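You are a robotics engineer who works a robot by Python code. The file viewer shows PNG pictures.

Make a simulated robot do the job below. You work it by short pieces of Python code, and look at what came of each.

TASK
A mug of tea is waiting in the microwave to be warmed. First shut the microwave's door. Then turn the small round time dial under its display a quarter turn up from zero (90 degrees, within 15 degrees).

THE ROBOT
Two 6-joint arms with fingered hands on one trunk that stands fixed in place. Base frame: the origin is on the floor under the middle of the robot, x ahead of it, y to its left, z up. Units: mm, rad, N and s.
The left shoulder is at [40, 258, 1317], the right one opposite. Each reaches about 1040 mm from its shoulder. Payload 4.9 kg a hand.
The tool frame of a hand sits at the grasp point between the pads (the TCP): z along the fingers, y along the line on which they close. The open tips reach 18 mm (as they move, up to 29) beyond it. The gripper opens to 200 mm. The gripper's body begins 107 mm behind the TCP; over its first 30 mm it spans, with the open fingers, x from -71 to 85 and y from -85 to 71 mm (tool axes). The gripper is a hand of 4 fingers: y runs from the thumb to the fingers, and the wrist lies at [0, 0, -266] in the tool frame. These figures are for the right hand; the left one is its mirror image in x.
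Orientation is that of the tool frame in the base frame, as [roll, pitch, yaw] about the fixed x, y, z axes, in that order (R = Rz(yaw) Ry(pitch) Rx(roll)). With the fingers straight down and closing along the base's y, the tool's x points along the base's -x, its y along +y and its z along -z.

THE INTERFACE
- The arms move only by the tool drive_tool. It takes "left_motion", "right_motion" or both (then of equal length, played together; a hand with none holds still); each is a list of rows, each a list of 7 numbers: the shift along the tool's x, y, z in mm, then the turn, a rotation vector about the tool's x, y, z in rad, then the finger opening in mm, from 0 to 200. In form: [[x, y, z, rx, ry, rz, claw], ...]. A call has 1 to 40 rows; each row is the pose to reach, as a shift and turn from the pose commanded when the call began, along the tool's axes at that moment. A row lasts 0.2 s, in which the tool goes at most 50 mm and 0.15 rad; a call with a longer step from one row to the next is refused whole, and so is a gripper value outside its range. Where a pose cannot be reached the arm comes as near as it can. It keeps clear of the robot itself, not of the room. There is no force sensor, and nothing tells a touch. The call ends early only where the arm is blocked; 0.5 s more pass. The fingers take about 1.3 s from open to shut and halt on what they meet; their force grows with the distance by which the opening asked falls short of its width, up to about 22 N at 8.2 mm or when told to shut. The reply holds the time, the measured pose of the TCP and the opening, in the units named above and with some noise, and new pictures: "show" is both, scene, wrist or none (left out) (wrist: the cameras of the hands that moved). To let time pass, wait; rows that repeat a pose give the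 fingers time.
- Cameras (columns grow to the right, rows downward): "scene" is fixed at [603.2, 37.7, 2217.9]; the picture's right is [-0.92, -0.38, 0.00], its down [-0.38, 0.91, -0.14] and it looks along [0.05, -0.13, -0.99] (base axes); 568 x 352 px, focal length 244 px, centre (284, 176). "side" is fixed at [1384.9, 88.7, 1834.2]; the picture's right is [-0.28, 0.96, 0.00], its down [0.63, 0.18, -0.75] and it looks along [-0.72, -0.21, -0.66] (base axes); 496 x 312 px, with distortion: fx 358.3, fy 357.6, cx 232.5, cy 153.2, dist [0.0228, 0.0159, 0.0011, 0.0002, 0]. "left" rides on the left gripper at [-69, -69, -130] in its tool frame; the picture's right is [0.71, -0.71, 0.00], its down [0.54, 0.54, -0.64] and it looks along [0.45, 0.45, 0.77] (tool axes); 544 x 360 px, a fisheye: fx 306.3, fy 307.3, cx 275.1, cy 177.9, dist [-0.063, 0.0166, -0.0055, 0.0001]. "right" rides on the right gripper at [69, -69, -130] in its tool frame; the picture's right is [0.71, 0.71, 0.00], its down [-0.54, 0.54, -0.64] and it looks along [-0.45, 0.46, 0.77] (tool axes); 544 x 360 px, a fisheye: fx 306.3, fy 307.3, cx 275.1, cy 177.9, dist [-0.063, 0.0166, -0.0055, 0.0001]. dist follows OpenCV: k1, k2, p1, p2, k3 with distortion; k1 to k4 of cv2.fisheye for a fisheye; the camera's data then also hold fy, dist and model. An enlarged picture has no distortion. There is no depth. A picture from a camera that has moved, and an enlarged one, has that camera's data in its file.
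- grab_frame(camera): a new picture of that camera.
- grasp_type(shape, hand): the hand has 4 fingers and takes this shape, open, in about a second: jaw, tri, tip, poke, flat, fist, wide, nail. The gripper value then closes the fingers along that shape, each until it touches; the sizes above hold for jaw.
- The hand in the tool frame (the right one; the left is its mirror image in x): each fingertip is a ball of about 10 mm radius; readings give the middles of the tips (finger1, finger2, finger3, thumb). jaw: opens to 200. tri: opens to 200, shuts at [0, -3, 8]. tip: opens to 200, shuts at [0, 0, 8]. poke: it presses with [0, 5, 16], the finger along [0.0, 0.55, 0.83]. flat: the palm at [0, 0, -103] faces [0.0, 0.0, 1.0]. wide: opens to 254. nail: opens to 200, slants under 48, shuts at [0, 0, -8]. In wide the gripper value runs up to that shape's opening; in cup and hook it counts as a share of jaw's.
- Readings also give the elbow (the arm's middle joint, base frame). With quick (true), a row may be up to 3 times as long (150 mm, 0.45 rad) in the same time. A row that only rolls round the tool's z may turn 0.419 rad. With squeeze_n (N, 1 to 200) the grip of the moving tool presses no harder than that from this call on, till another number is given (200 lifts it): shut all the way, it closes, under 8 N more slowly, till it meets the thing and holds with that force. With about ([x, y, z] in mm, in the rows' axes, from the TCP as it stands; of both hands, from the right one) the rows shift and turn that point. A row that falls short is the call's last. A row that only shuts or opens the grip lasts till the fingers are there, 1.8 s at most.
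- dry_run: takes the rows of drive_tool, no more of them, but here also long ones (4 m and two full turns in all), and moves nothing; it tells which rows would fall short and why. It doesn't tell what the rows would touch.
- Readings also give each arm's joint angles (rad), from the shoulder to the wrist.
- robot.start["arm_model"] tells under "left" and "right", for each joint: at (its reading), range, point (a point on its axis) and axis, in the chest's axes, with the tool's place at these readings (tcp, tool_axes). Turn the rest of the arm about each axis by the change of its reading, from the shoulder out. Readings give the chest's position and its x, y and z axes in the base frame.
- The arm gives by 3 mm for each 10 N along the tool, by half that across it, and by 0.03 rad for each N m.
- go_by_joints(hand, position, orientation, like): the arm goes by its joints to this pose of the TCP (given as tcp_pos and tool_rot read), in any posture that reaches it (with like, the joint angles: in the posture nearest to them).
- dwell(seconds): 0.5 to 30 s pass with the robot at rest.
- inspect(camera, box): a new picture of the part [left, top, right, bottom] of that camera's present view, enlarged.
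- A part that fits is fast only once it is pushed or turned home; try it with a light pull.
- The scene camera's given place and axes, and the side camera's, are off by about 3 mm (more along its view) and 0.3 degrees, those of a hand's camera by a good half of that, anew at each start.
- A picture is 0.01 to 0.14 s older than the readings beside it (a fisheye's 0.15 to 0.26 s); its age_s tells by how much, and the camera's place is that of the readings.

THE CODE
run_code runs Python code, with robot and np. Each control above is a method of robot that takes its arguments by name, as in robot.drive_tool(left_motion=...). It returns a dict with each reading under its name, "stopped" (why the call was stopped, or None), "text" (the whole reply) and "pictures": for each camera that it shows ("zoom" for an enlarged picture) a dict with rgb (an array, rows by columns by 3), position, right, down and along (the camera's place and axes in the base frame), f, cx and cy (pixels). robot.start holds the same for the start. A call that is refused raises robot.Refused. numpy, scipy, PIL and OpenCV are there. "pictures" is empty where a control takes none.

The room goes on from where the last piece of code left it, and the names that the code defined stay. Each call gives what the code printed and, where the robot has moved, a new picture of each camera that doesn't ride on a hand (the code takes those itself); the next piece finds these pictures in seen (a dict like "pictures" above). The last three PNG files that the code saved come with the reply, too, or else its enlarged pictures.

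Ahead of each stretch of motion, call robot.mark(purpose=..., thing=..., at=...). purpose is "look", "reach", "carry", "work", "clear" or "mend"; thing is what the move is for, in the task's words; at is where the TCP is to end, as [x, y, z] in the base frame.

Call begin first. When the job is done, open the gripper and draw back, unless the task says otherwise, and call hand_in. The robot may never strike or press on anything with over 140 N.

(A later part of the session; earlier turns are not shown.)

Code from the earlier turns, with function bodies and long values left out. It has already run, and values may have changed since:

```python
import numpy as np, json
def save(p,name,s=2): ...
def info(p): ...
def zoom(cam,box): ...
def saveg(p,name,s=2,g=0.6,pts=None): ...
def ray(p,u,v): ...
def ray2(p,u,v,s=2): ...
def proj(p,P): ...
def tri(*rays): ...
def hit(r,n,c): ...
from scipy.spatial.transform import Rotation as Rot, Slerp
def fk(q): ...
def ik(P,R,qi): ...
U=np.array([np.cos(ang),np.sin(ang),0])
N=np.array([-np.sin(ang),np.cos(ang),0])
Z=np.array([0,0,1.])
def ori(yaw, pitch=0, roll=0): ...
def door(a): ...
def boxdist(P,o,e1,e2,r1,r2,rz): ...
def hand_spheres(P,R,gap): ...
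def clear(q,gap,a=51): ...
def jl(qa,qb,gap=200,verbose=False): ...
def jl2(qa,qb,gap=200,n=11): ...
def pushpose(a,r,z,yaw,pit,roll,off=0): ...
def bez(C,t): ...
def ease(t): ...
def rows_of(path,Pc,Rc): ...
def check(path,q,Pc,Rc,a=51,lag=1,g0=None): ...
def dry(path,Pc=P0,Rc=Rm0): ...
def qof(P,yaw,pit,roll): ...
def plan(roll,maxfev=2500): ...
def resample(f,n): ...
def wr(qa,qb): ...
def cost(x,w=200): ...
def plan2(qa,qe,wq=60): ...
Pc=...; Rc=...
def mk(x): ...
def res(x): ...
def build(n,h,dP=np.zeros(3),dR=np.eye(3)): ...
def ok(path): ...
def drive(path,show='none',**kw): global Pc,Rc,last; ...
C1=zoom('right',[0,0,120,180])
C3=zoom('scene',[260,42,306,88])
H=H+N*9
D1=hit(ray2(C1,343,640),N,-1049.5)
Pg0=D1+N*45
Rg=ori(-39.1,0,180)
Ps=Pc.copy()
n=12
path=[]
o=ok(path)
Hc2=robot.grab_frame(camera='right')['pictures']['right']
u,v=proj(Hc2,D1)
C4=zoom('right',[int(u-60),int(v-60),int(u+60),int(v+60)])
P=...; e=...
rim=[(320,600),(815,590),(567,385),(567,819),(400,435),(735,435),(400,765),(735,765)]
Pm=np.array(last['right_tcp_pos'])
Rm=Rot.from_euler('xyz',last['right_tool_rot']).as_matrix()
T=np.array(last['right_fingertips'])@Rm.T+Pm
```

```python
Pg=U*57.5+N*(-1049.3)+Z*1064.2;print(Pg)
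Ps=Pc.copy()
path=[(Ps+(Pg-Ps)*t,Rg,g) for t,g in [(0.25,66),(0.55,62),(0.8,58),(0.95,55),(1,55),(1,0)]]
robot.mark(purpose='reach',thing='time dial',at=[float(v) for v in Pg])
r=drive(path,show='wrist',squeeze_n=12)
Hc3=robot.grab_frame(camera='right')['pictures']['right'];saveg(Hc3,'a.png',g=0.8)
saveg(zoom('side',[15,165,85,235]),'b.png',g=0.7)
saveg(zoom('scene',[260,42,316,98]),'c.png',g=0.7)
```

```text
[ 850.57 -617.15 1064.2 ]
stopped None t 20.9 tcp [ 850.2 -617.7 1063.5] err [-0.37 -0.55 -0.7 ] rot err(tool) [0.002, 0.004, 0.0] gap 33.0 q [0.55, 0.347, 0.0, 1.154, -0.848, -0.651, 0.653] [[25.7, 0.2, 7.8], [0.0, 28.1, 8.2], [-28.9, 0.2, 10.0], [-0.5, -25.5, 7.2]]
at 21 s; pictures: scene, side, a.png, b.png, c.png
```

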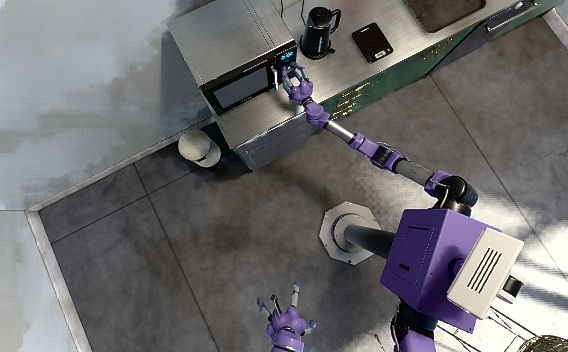

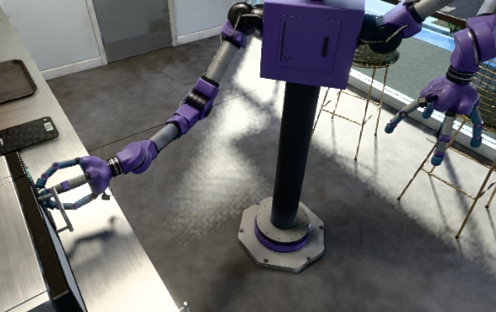

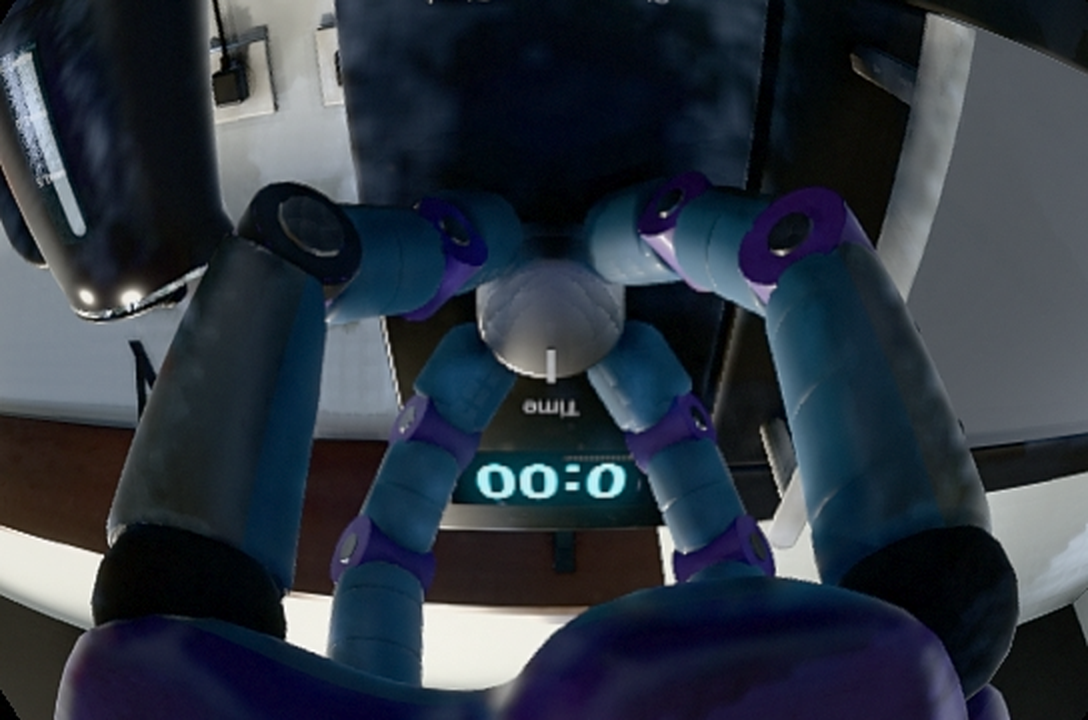

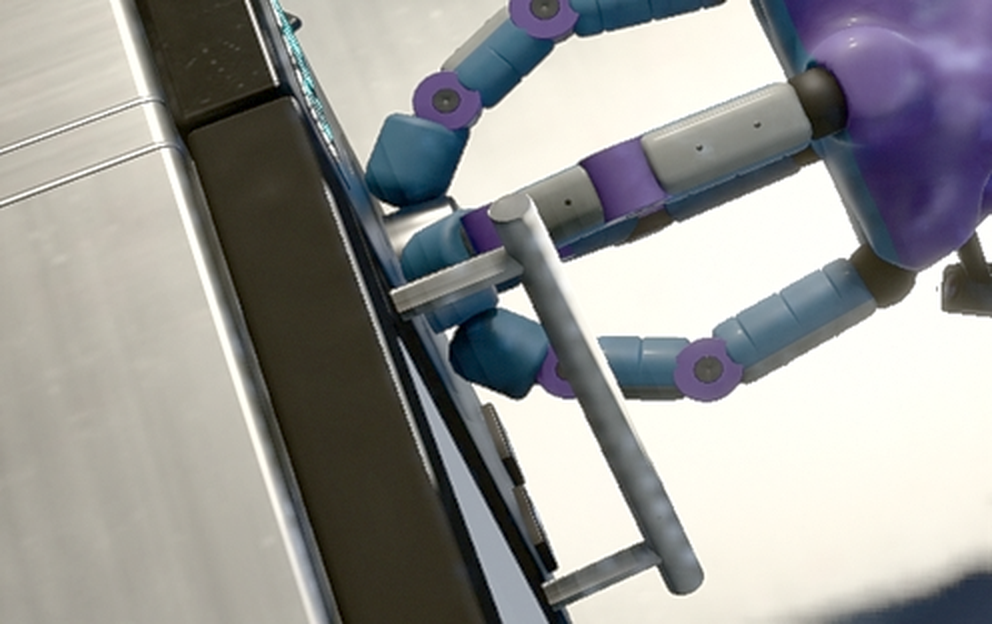

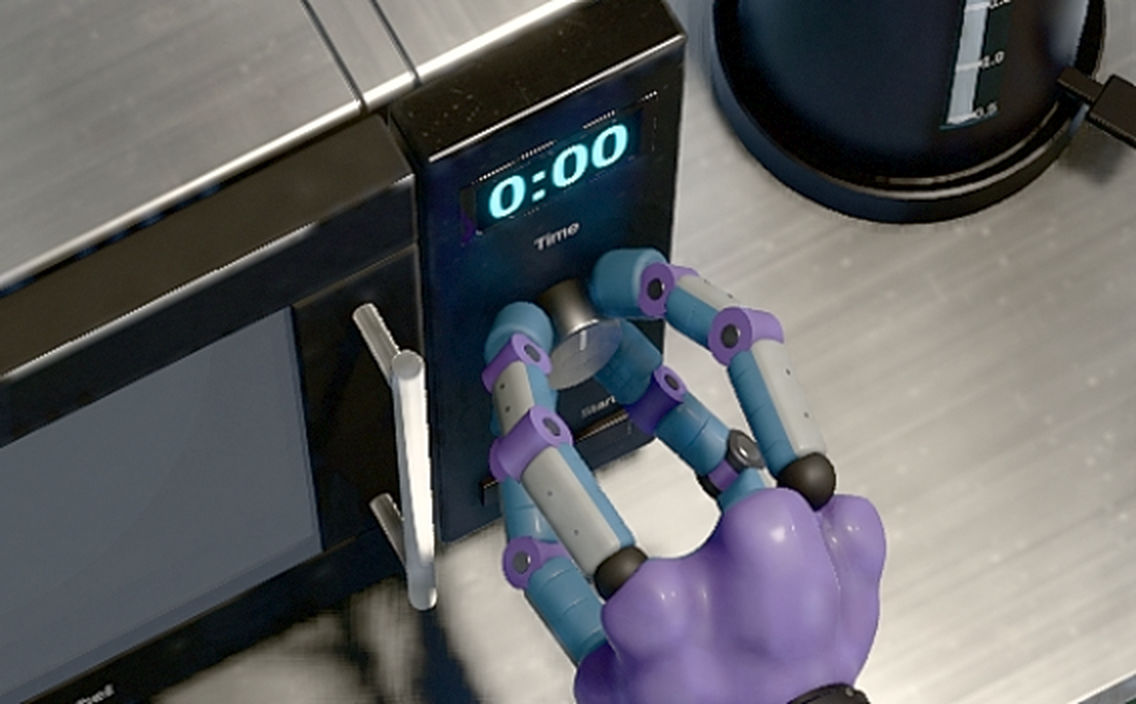

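```python
piv=np.array([-1.3,1.1,0]);Dc=Pc+Rg@piv
def turnpose(a,g=0,back=0):
    R=ori(-39.1,0,180+a);return (Dc-R@piv+N*back,R,g)
robot.mark(purpose='work',thing='time dial',at=[float(v) for v in turnpose(90)[0]])
r=drive([turnpose(a) for a in (4,11,18,25)],show='wrist')
Hc4=robot.grab_frame(camera='right')['pictures']['right'];saveg(Hc4,'a.png',g=0.8)
saveg(zoom('scene',[260,42,316,98]),'c.png',g=0.7)
```

```text
stopped None t 22.1 tcp [ 851.7 -617.8 1064.7] err [ 0.69 -1.2   0.28] rot err(tool) [-0.002, -0.005, 0.003] gap 32.5 q [0.553, 0.342, 0.0, 1.147, -0.876, -0.654, 1.115] [[25.7, 0.2, 7.8], [0.0, 28.1, 8.2], [-28.9, 0.2, 10.0], [-0.5, -25.5, 7.2]]
at 22 s; pictures: scene, side, a.png, c.png
```

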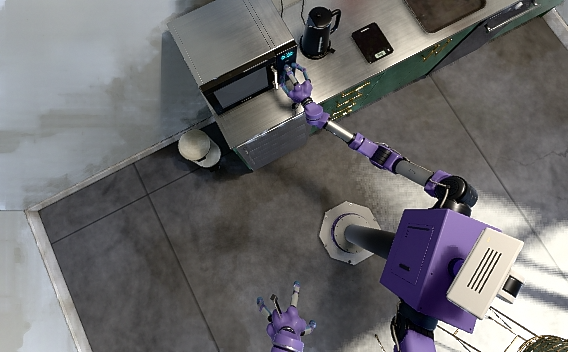

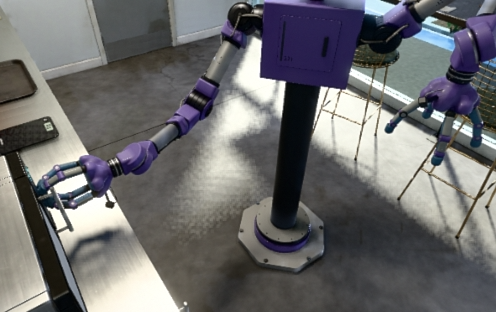

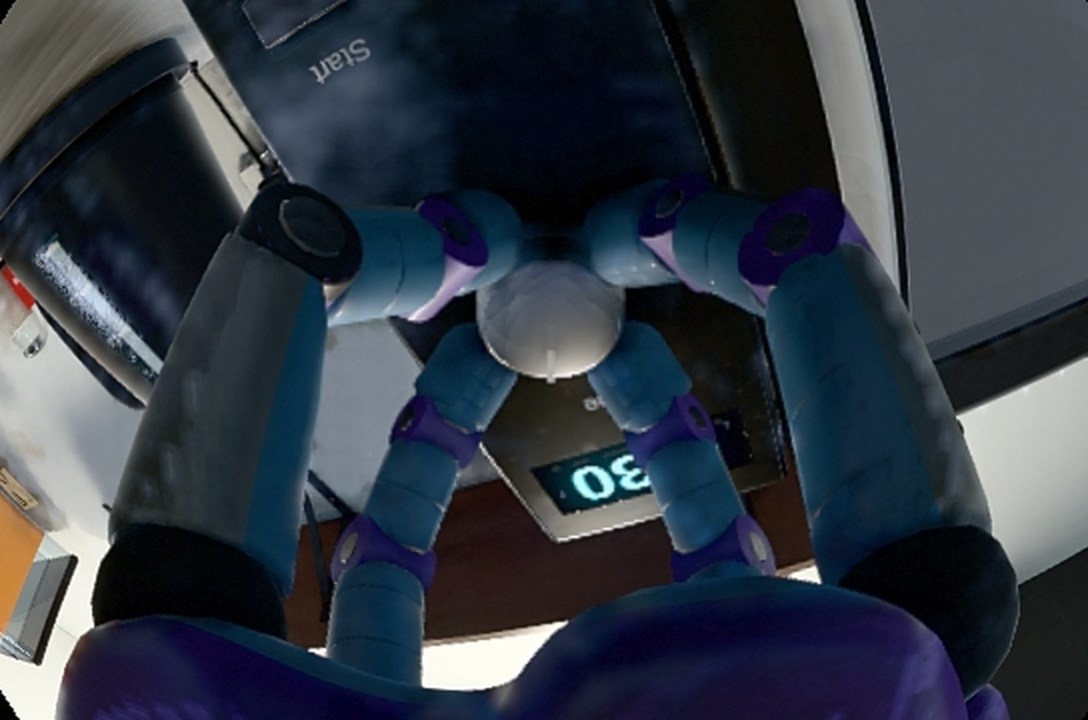

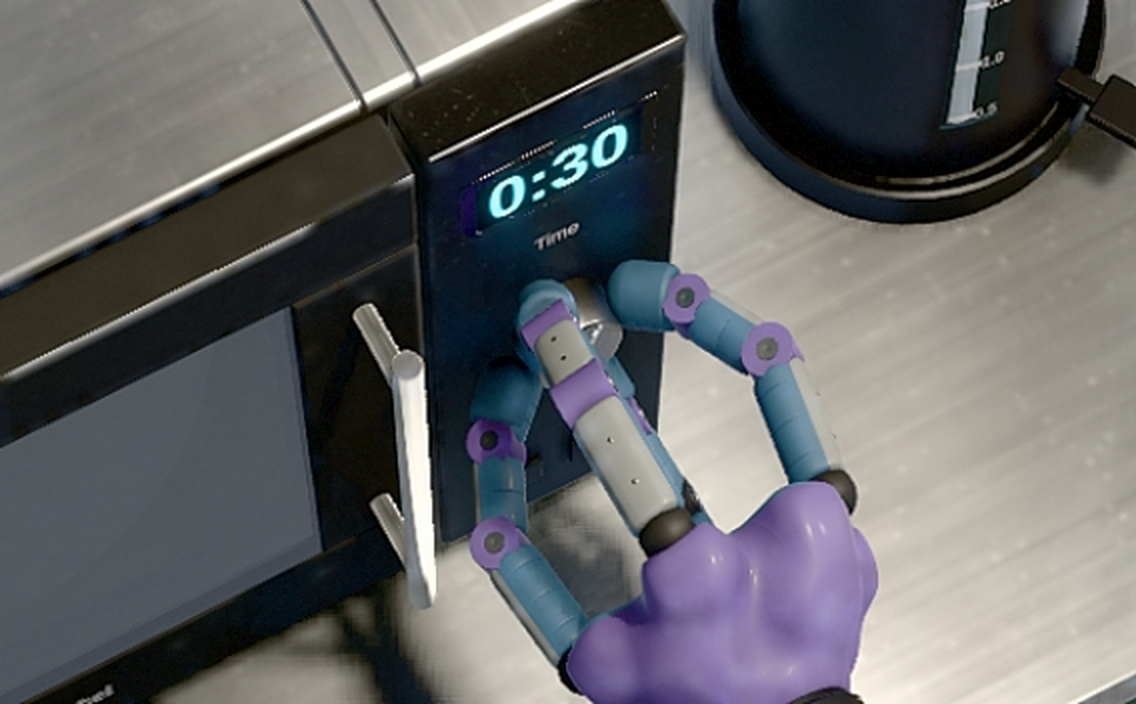

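```python
r=drive([turnpose(a) for a in (31,39,47,55,63,71,79,86,90)],show='wrist')
Hc5=robot.grab_frame(camera='right')['pictures']['right'];saveg(Hc5,'a.png',g=0.8)
C5=zoom('right',[225,110,325,210]);saveg(C5,'b.png',g=0.8)
saveg(zoom('scene',[260,42,316,98]),'c.png',g=0.7)
```

```text
stopped None t 24.4 tcp [ 852.5 -616.5 1066.6] err [ 0.95 -0.56  0.56] rot err(tool) [0.0, 0.001, 0.002] gap 32.2 q [0.555, 0.344, 0.0, 1.152, -0.855, -0.654, 2.231] [[25.7, 0.2, 7.8], [0.0, 28.1, 8.2], [-28.9, 0.2, 10.0], [0.3, -25.4, 8.2]]
at 24 s; pictures: scene, side, a.png, b.png, c.png
```

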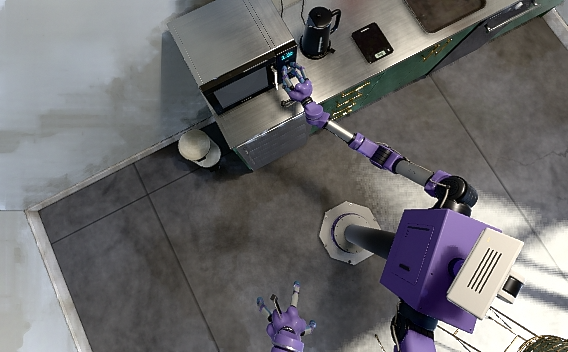

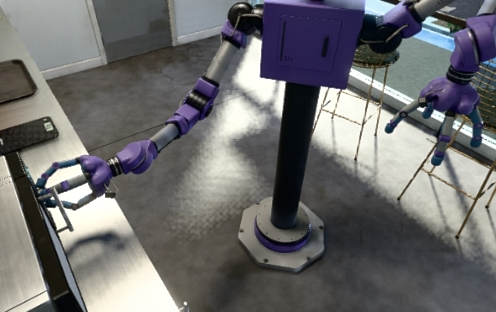

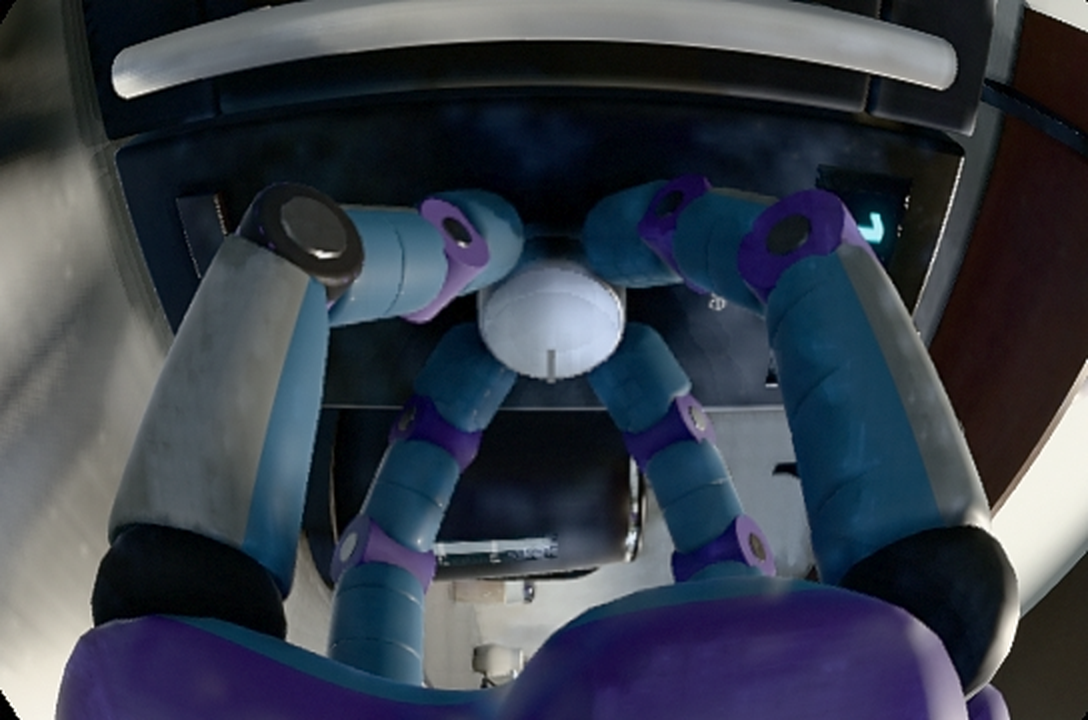

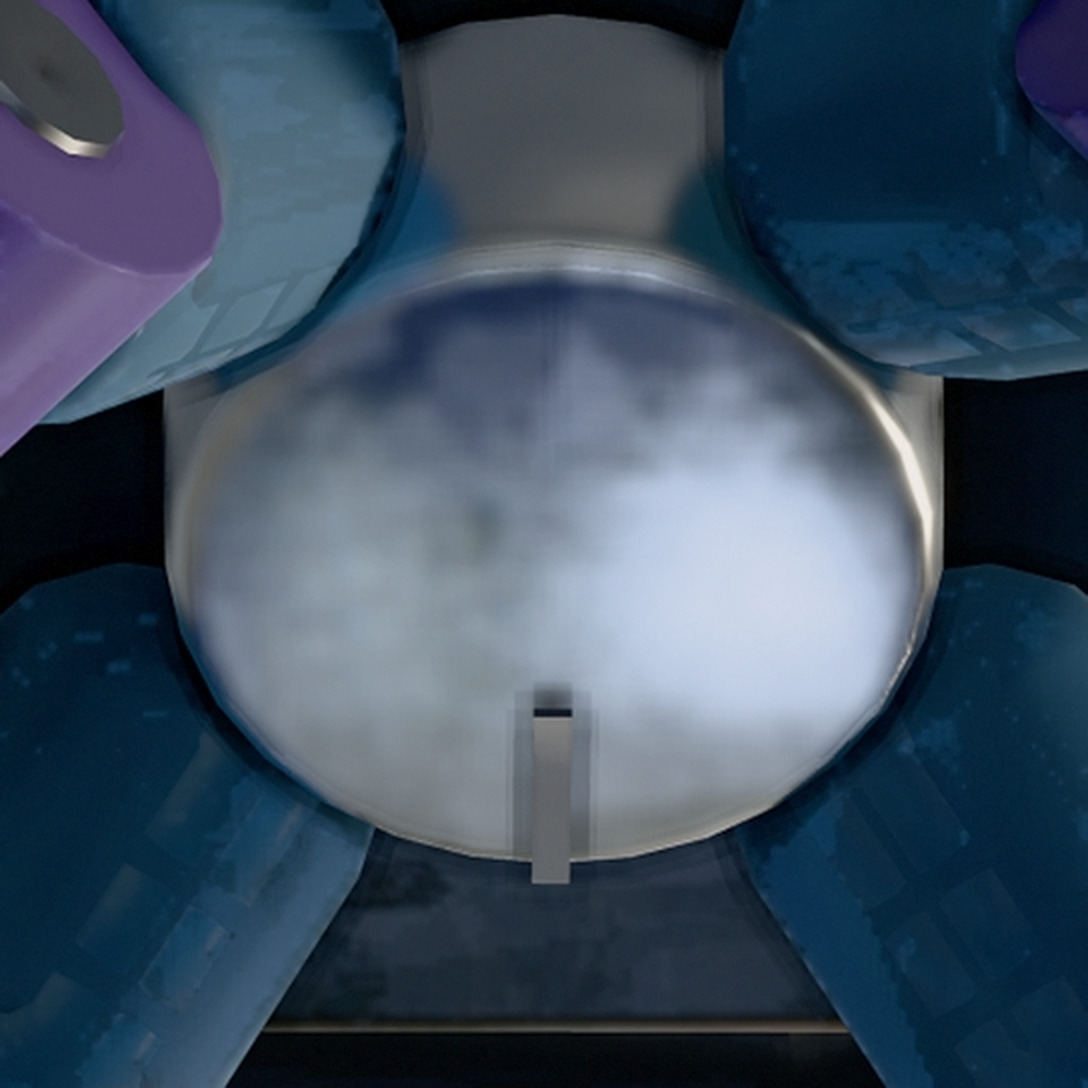

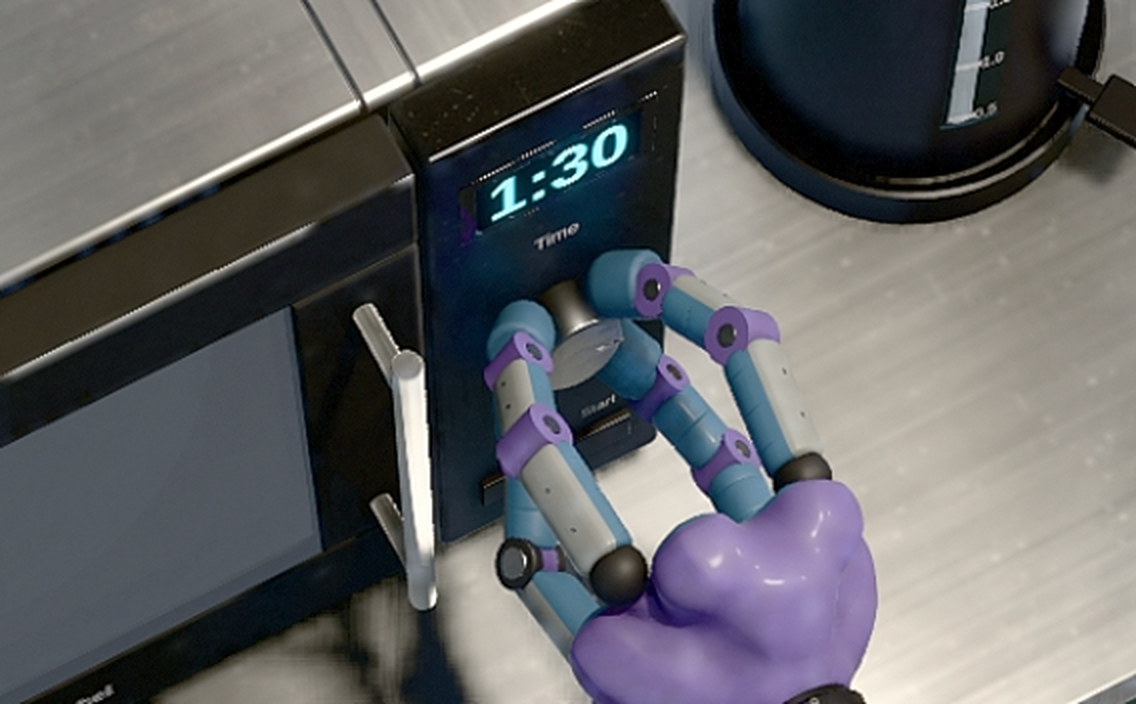

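```python
P9,R9,_=turnpose(90)
path=[(P9,R9,64)]+[(P9+N*b+Z*z,R9,g) for b,z,g in [(8,0,64),(28,0,64),(55,2,70),(85,8,90),(115,18,110),(140,28,125),(155,35,130)]]
check(path,np.array(last['right_joint angles']),Pc,Rc,a=0,lag=0)
o=ok(path);print(o)
if o=='.':
    robot.mark(purpose='clear',thing='time dial',at=[float(v) for v in path[-1][0]])
    r=drive(path,show='wrist')
    Hc6=robot.grab_frame(camera='right')['pictures']['right']
    u,v=proj(Hc6,Dc)
    C6=zoom('right',[int(u-55),max(0,int(v-55)),int(u+55),int(v+55)]);saveg(C6,'a.png',g=0.8)
    saveg(zoom('side',[0,150,130,312]),'b.png',g=0.7)
    C7=zoom('scene',[195,0,345,125]);saveg(C7,'c.png',g=0.7)
```

```text
0 [ 851.55 -615.94 1066.04] 64 step 0.0 0.0 [ 0.55  0.34  0.    1.15 -0.86 -0.65  2.23] 0.0 {'door': 14, 'handle': 21, 'mw': 30, 'panel': 4, 'counter': 83}
1 [ 845.34 -610.89 1066.04] 64 step 8.0 0.0 [ 0.53  0.34  0.    1.19 -0.84 -0.67  2.22] 0.0 {'door': 19, 'handle': 22, 'mw': 38, 'panel': 12, 'counter': 83}
2 [ 829.82 -598.28 1066.04] 64 step 20.0 0.0 [ 0.48  0.34  0.    1.28 -0.79 -0.71  2.19] 0.0 {'door': 36, 'handle': 26, 'mw': 58, 'panel': 32, 'counter': 83}
3 [ 808.87 -581.25 1068.04] 70 step 27.1 0.0 [ 0.41  0.33  0.    1.39 -0.75 -0.77  2.17] 0.0 {'door': 61, 'handle': 32, 'mw': 85, 'panel': 59, 'counter': 86}
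4 [ 785.59 -562.33 1074.04] 90 step 30.6 0.0 [ 0.34  0.32  0.    1.51 -0.7  -0.83  2.13] 0.0 {'handle': 51, 'panel': 89}
5 [ 762.31 -543.41 1084.04] 110 step 31.6 0.0 [ 0.28  0.31  0.    1.62 -0.65 -0.89  2.1 ] 0.0 {'handle': 77}
6 [ 742.9  -527.64 1094.04] 125 step 26.9 0.0 [ 0.23  0.3   0.    1.72 -0.62 -0.94  2.07] 0.0 {}
7 [ 731.26 -518.18 1101.04] 130 step 16.6 0.0 [ 0.21  0.29  0.    1.77 -0.61 -0.97  2.05] 0.0 {}
.
stopped None t 27.3 tcp [ 729.5 -518.4 1102.8] err [-1.76 -0.22  1.76] rot err(tool) [0.003, -0.0, -0.001] gap 129.2 q [0.209, 0.288, 0.0, 1.775, -0.599, -0.967, 2.046] [[74.5, -0.4, 8.8], [0.2, 73.8, 8.1], [-74.5, -0.2, 8.3], [-0.2, -74.7, 8.7]]
at 27 s; pictures: scene, side, a.png, b.png, c.png
```

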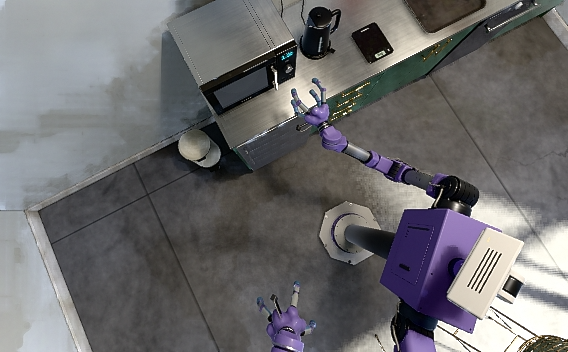

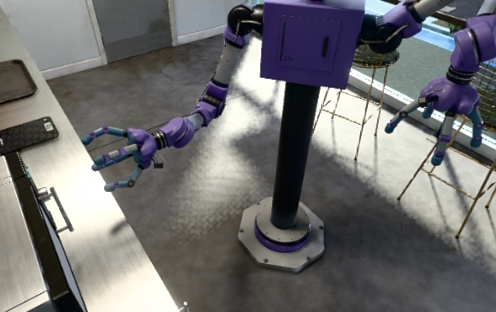

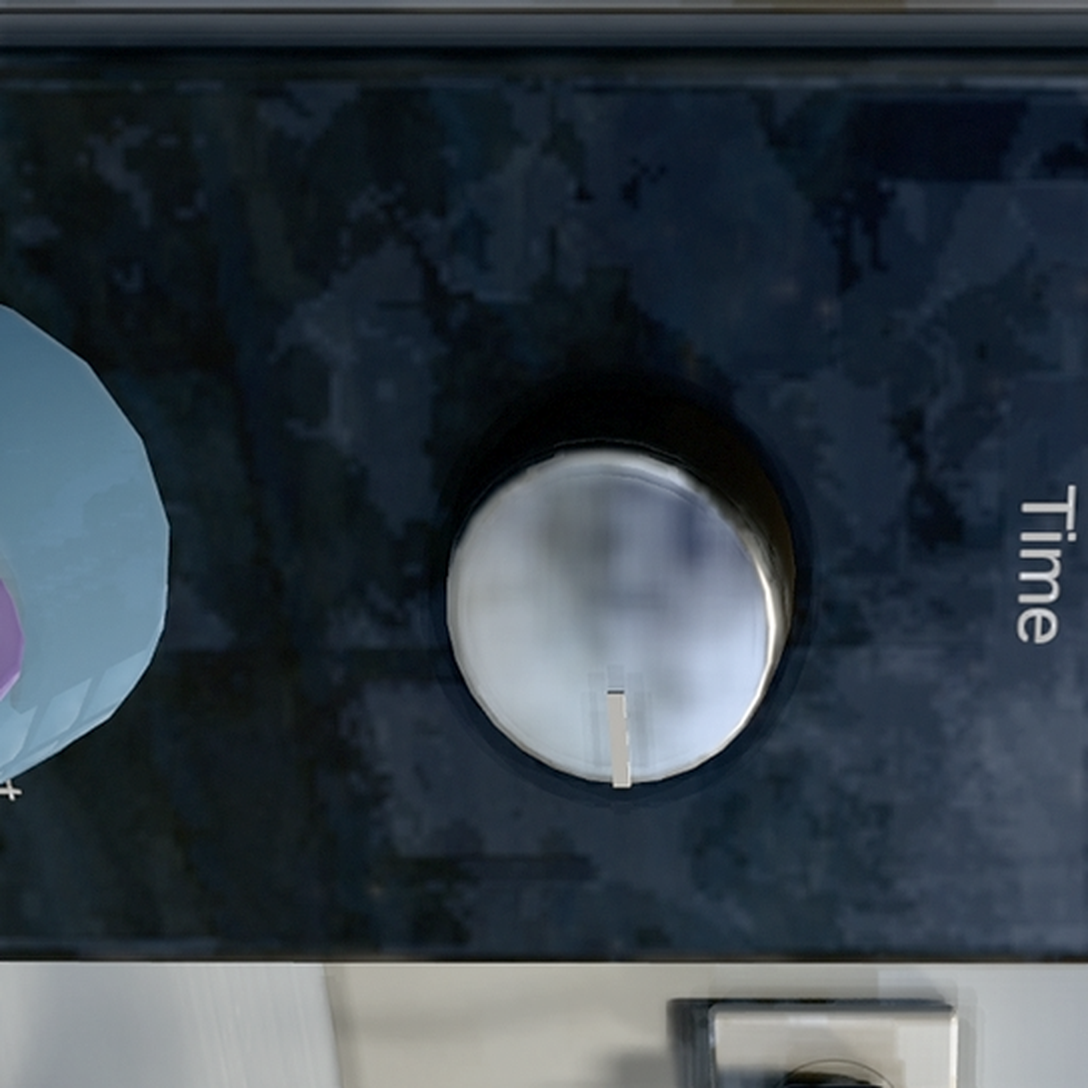

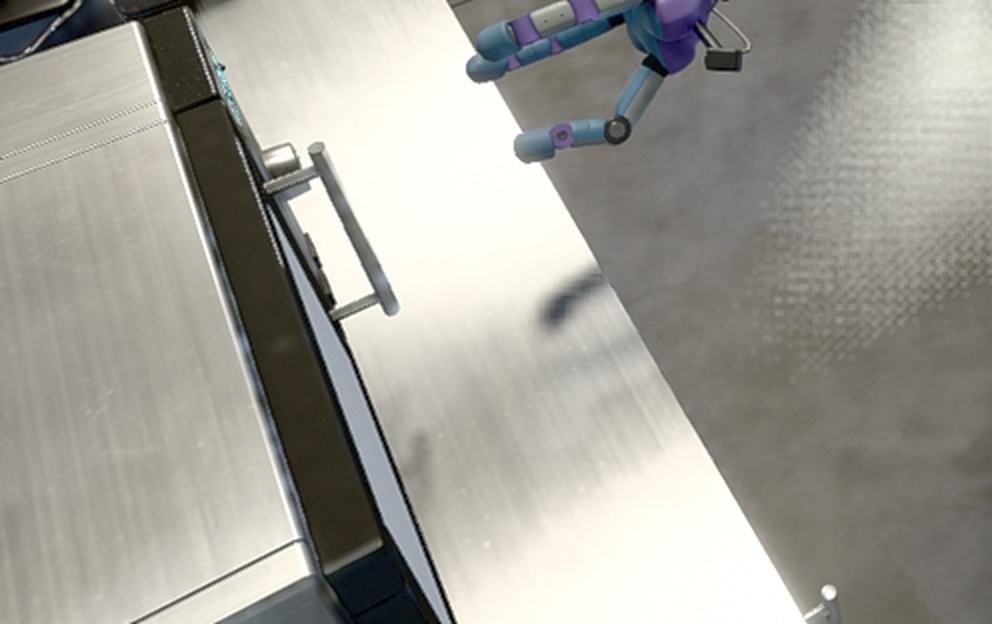

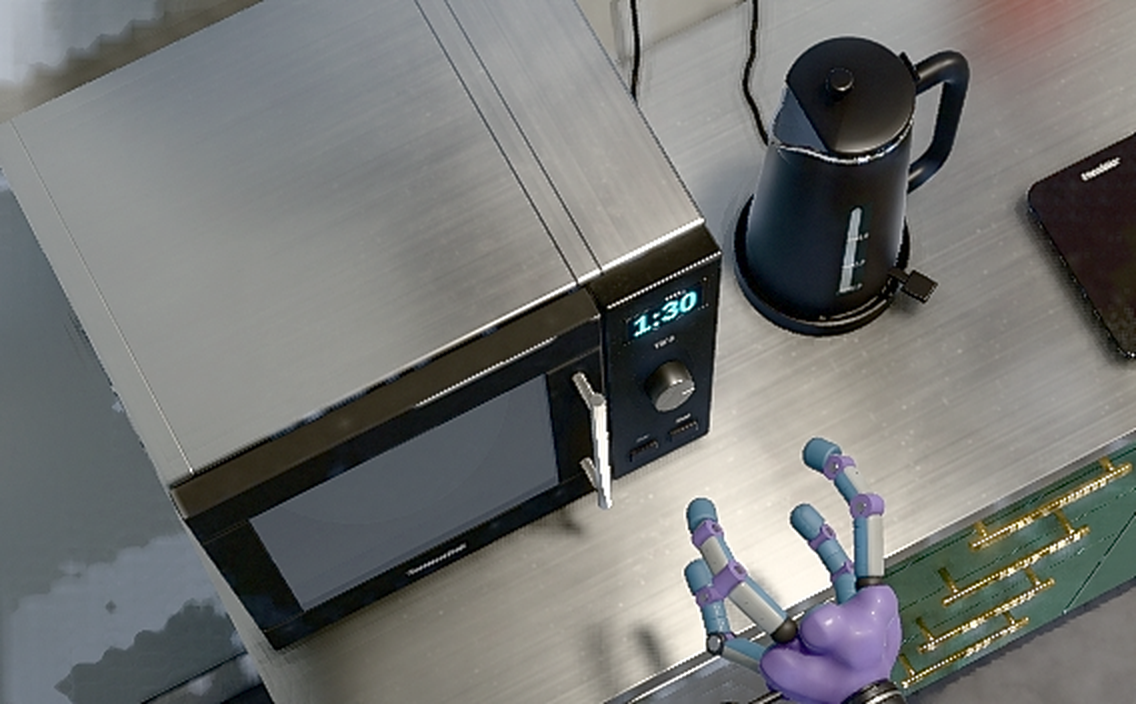

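```python
def mark_angle(p,a,b):
    d=hit(ray2(p,*b),N,-1047.5)-hit(ray2(p,*a),N,-1047.5);return np.degrees(np.arctan2(-d@U,d[2]))
print('before',mark_angle(C4,(567,707),(567,831)),'after',mark_angle(C6,(616,693),(622,787)))
```

```text
before -0.07539603161875598 after 90.37705141859927
at 27 s; pictures: none, as the robot has not moved
```

Request:
hand_in()

```text
Handed in.
```

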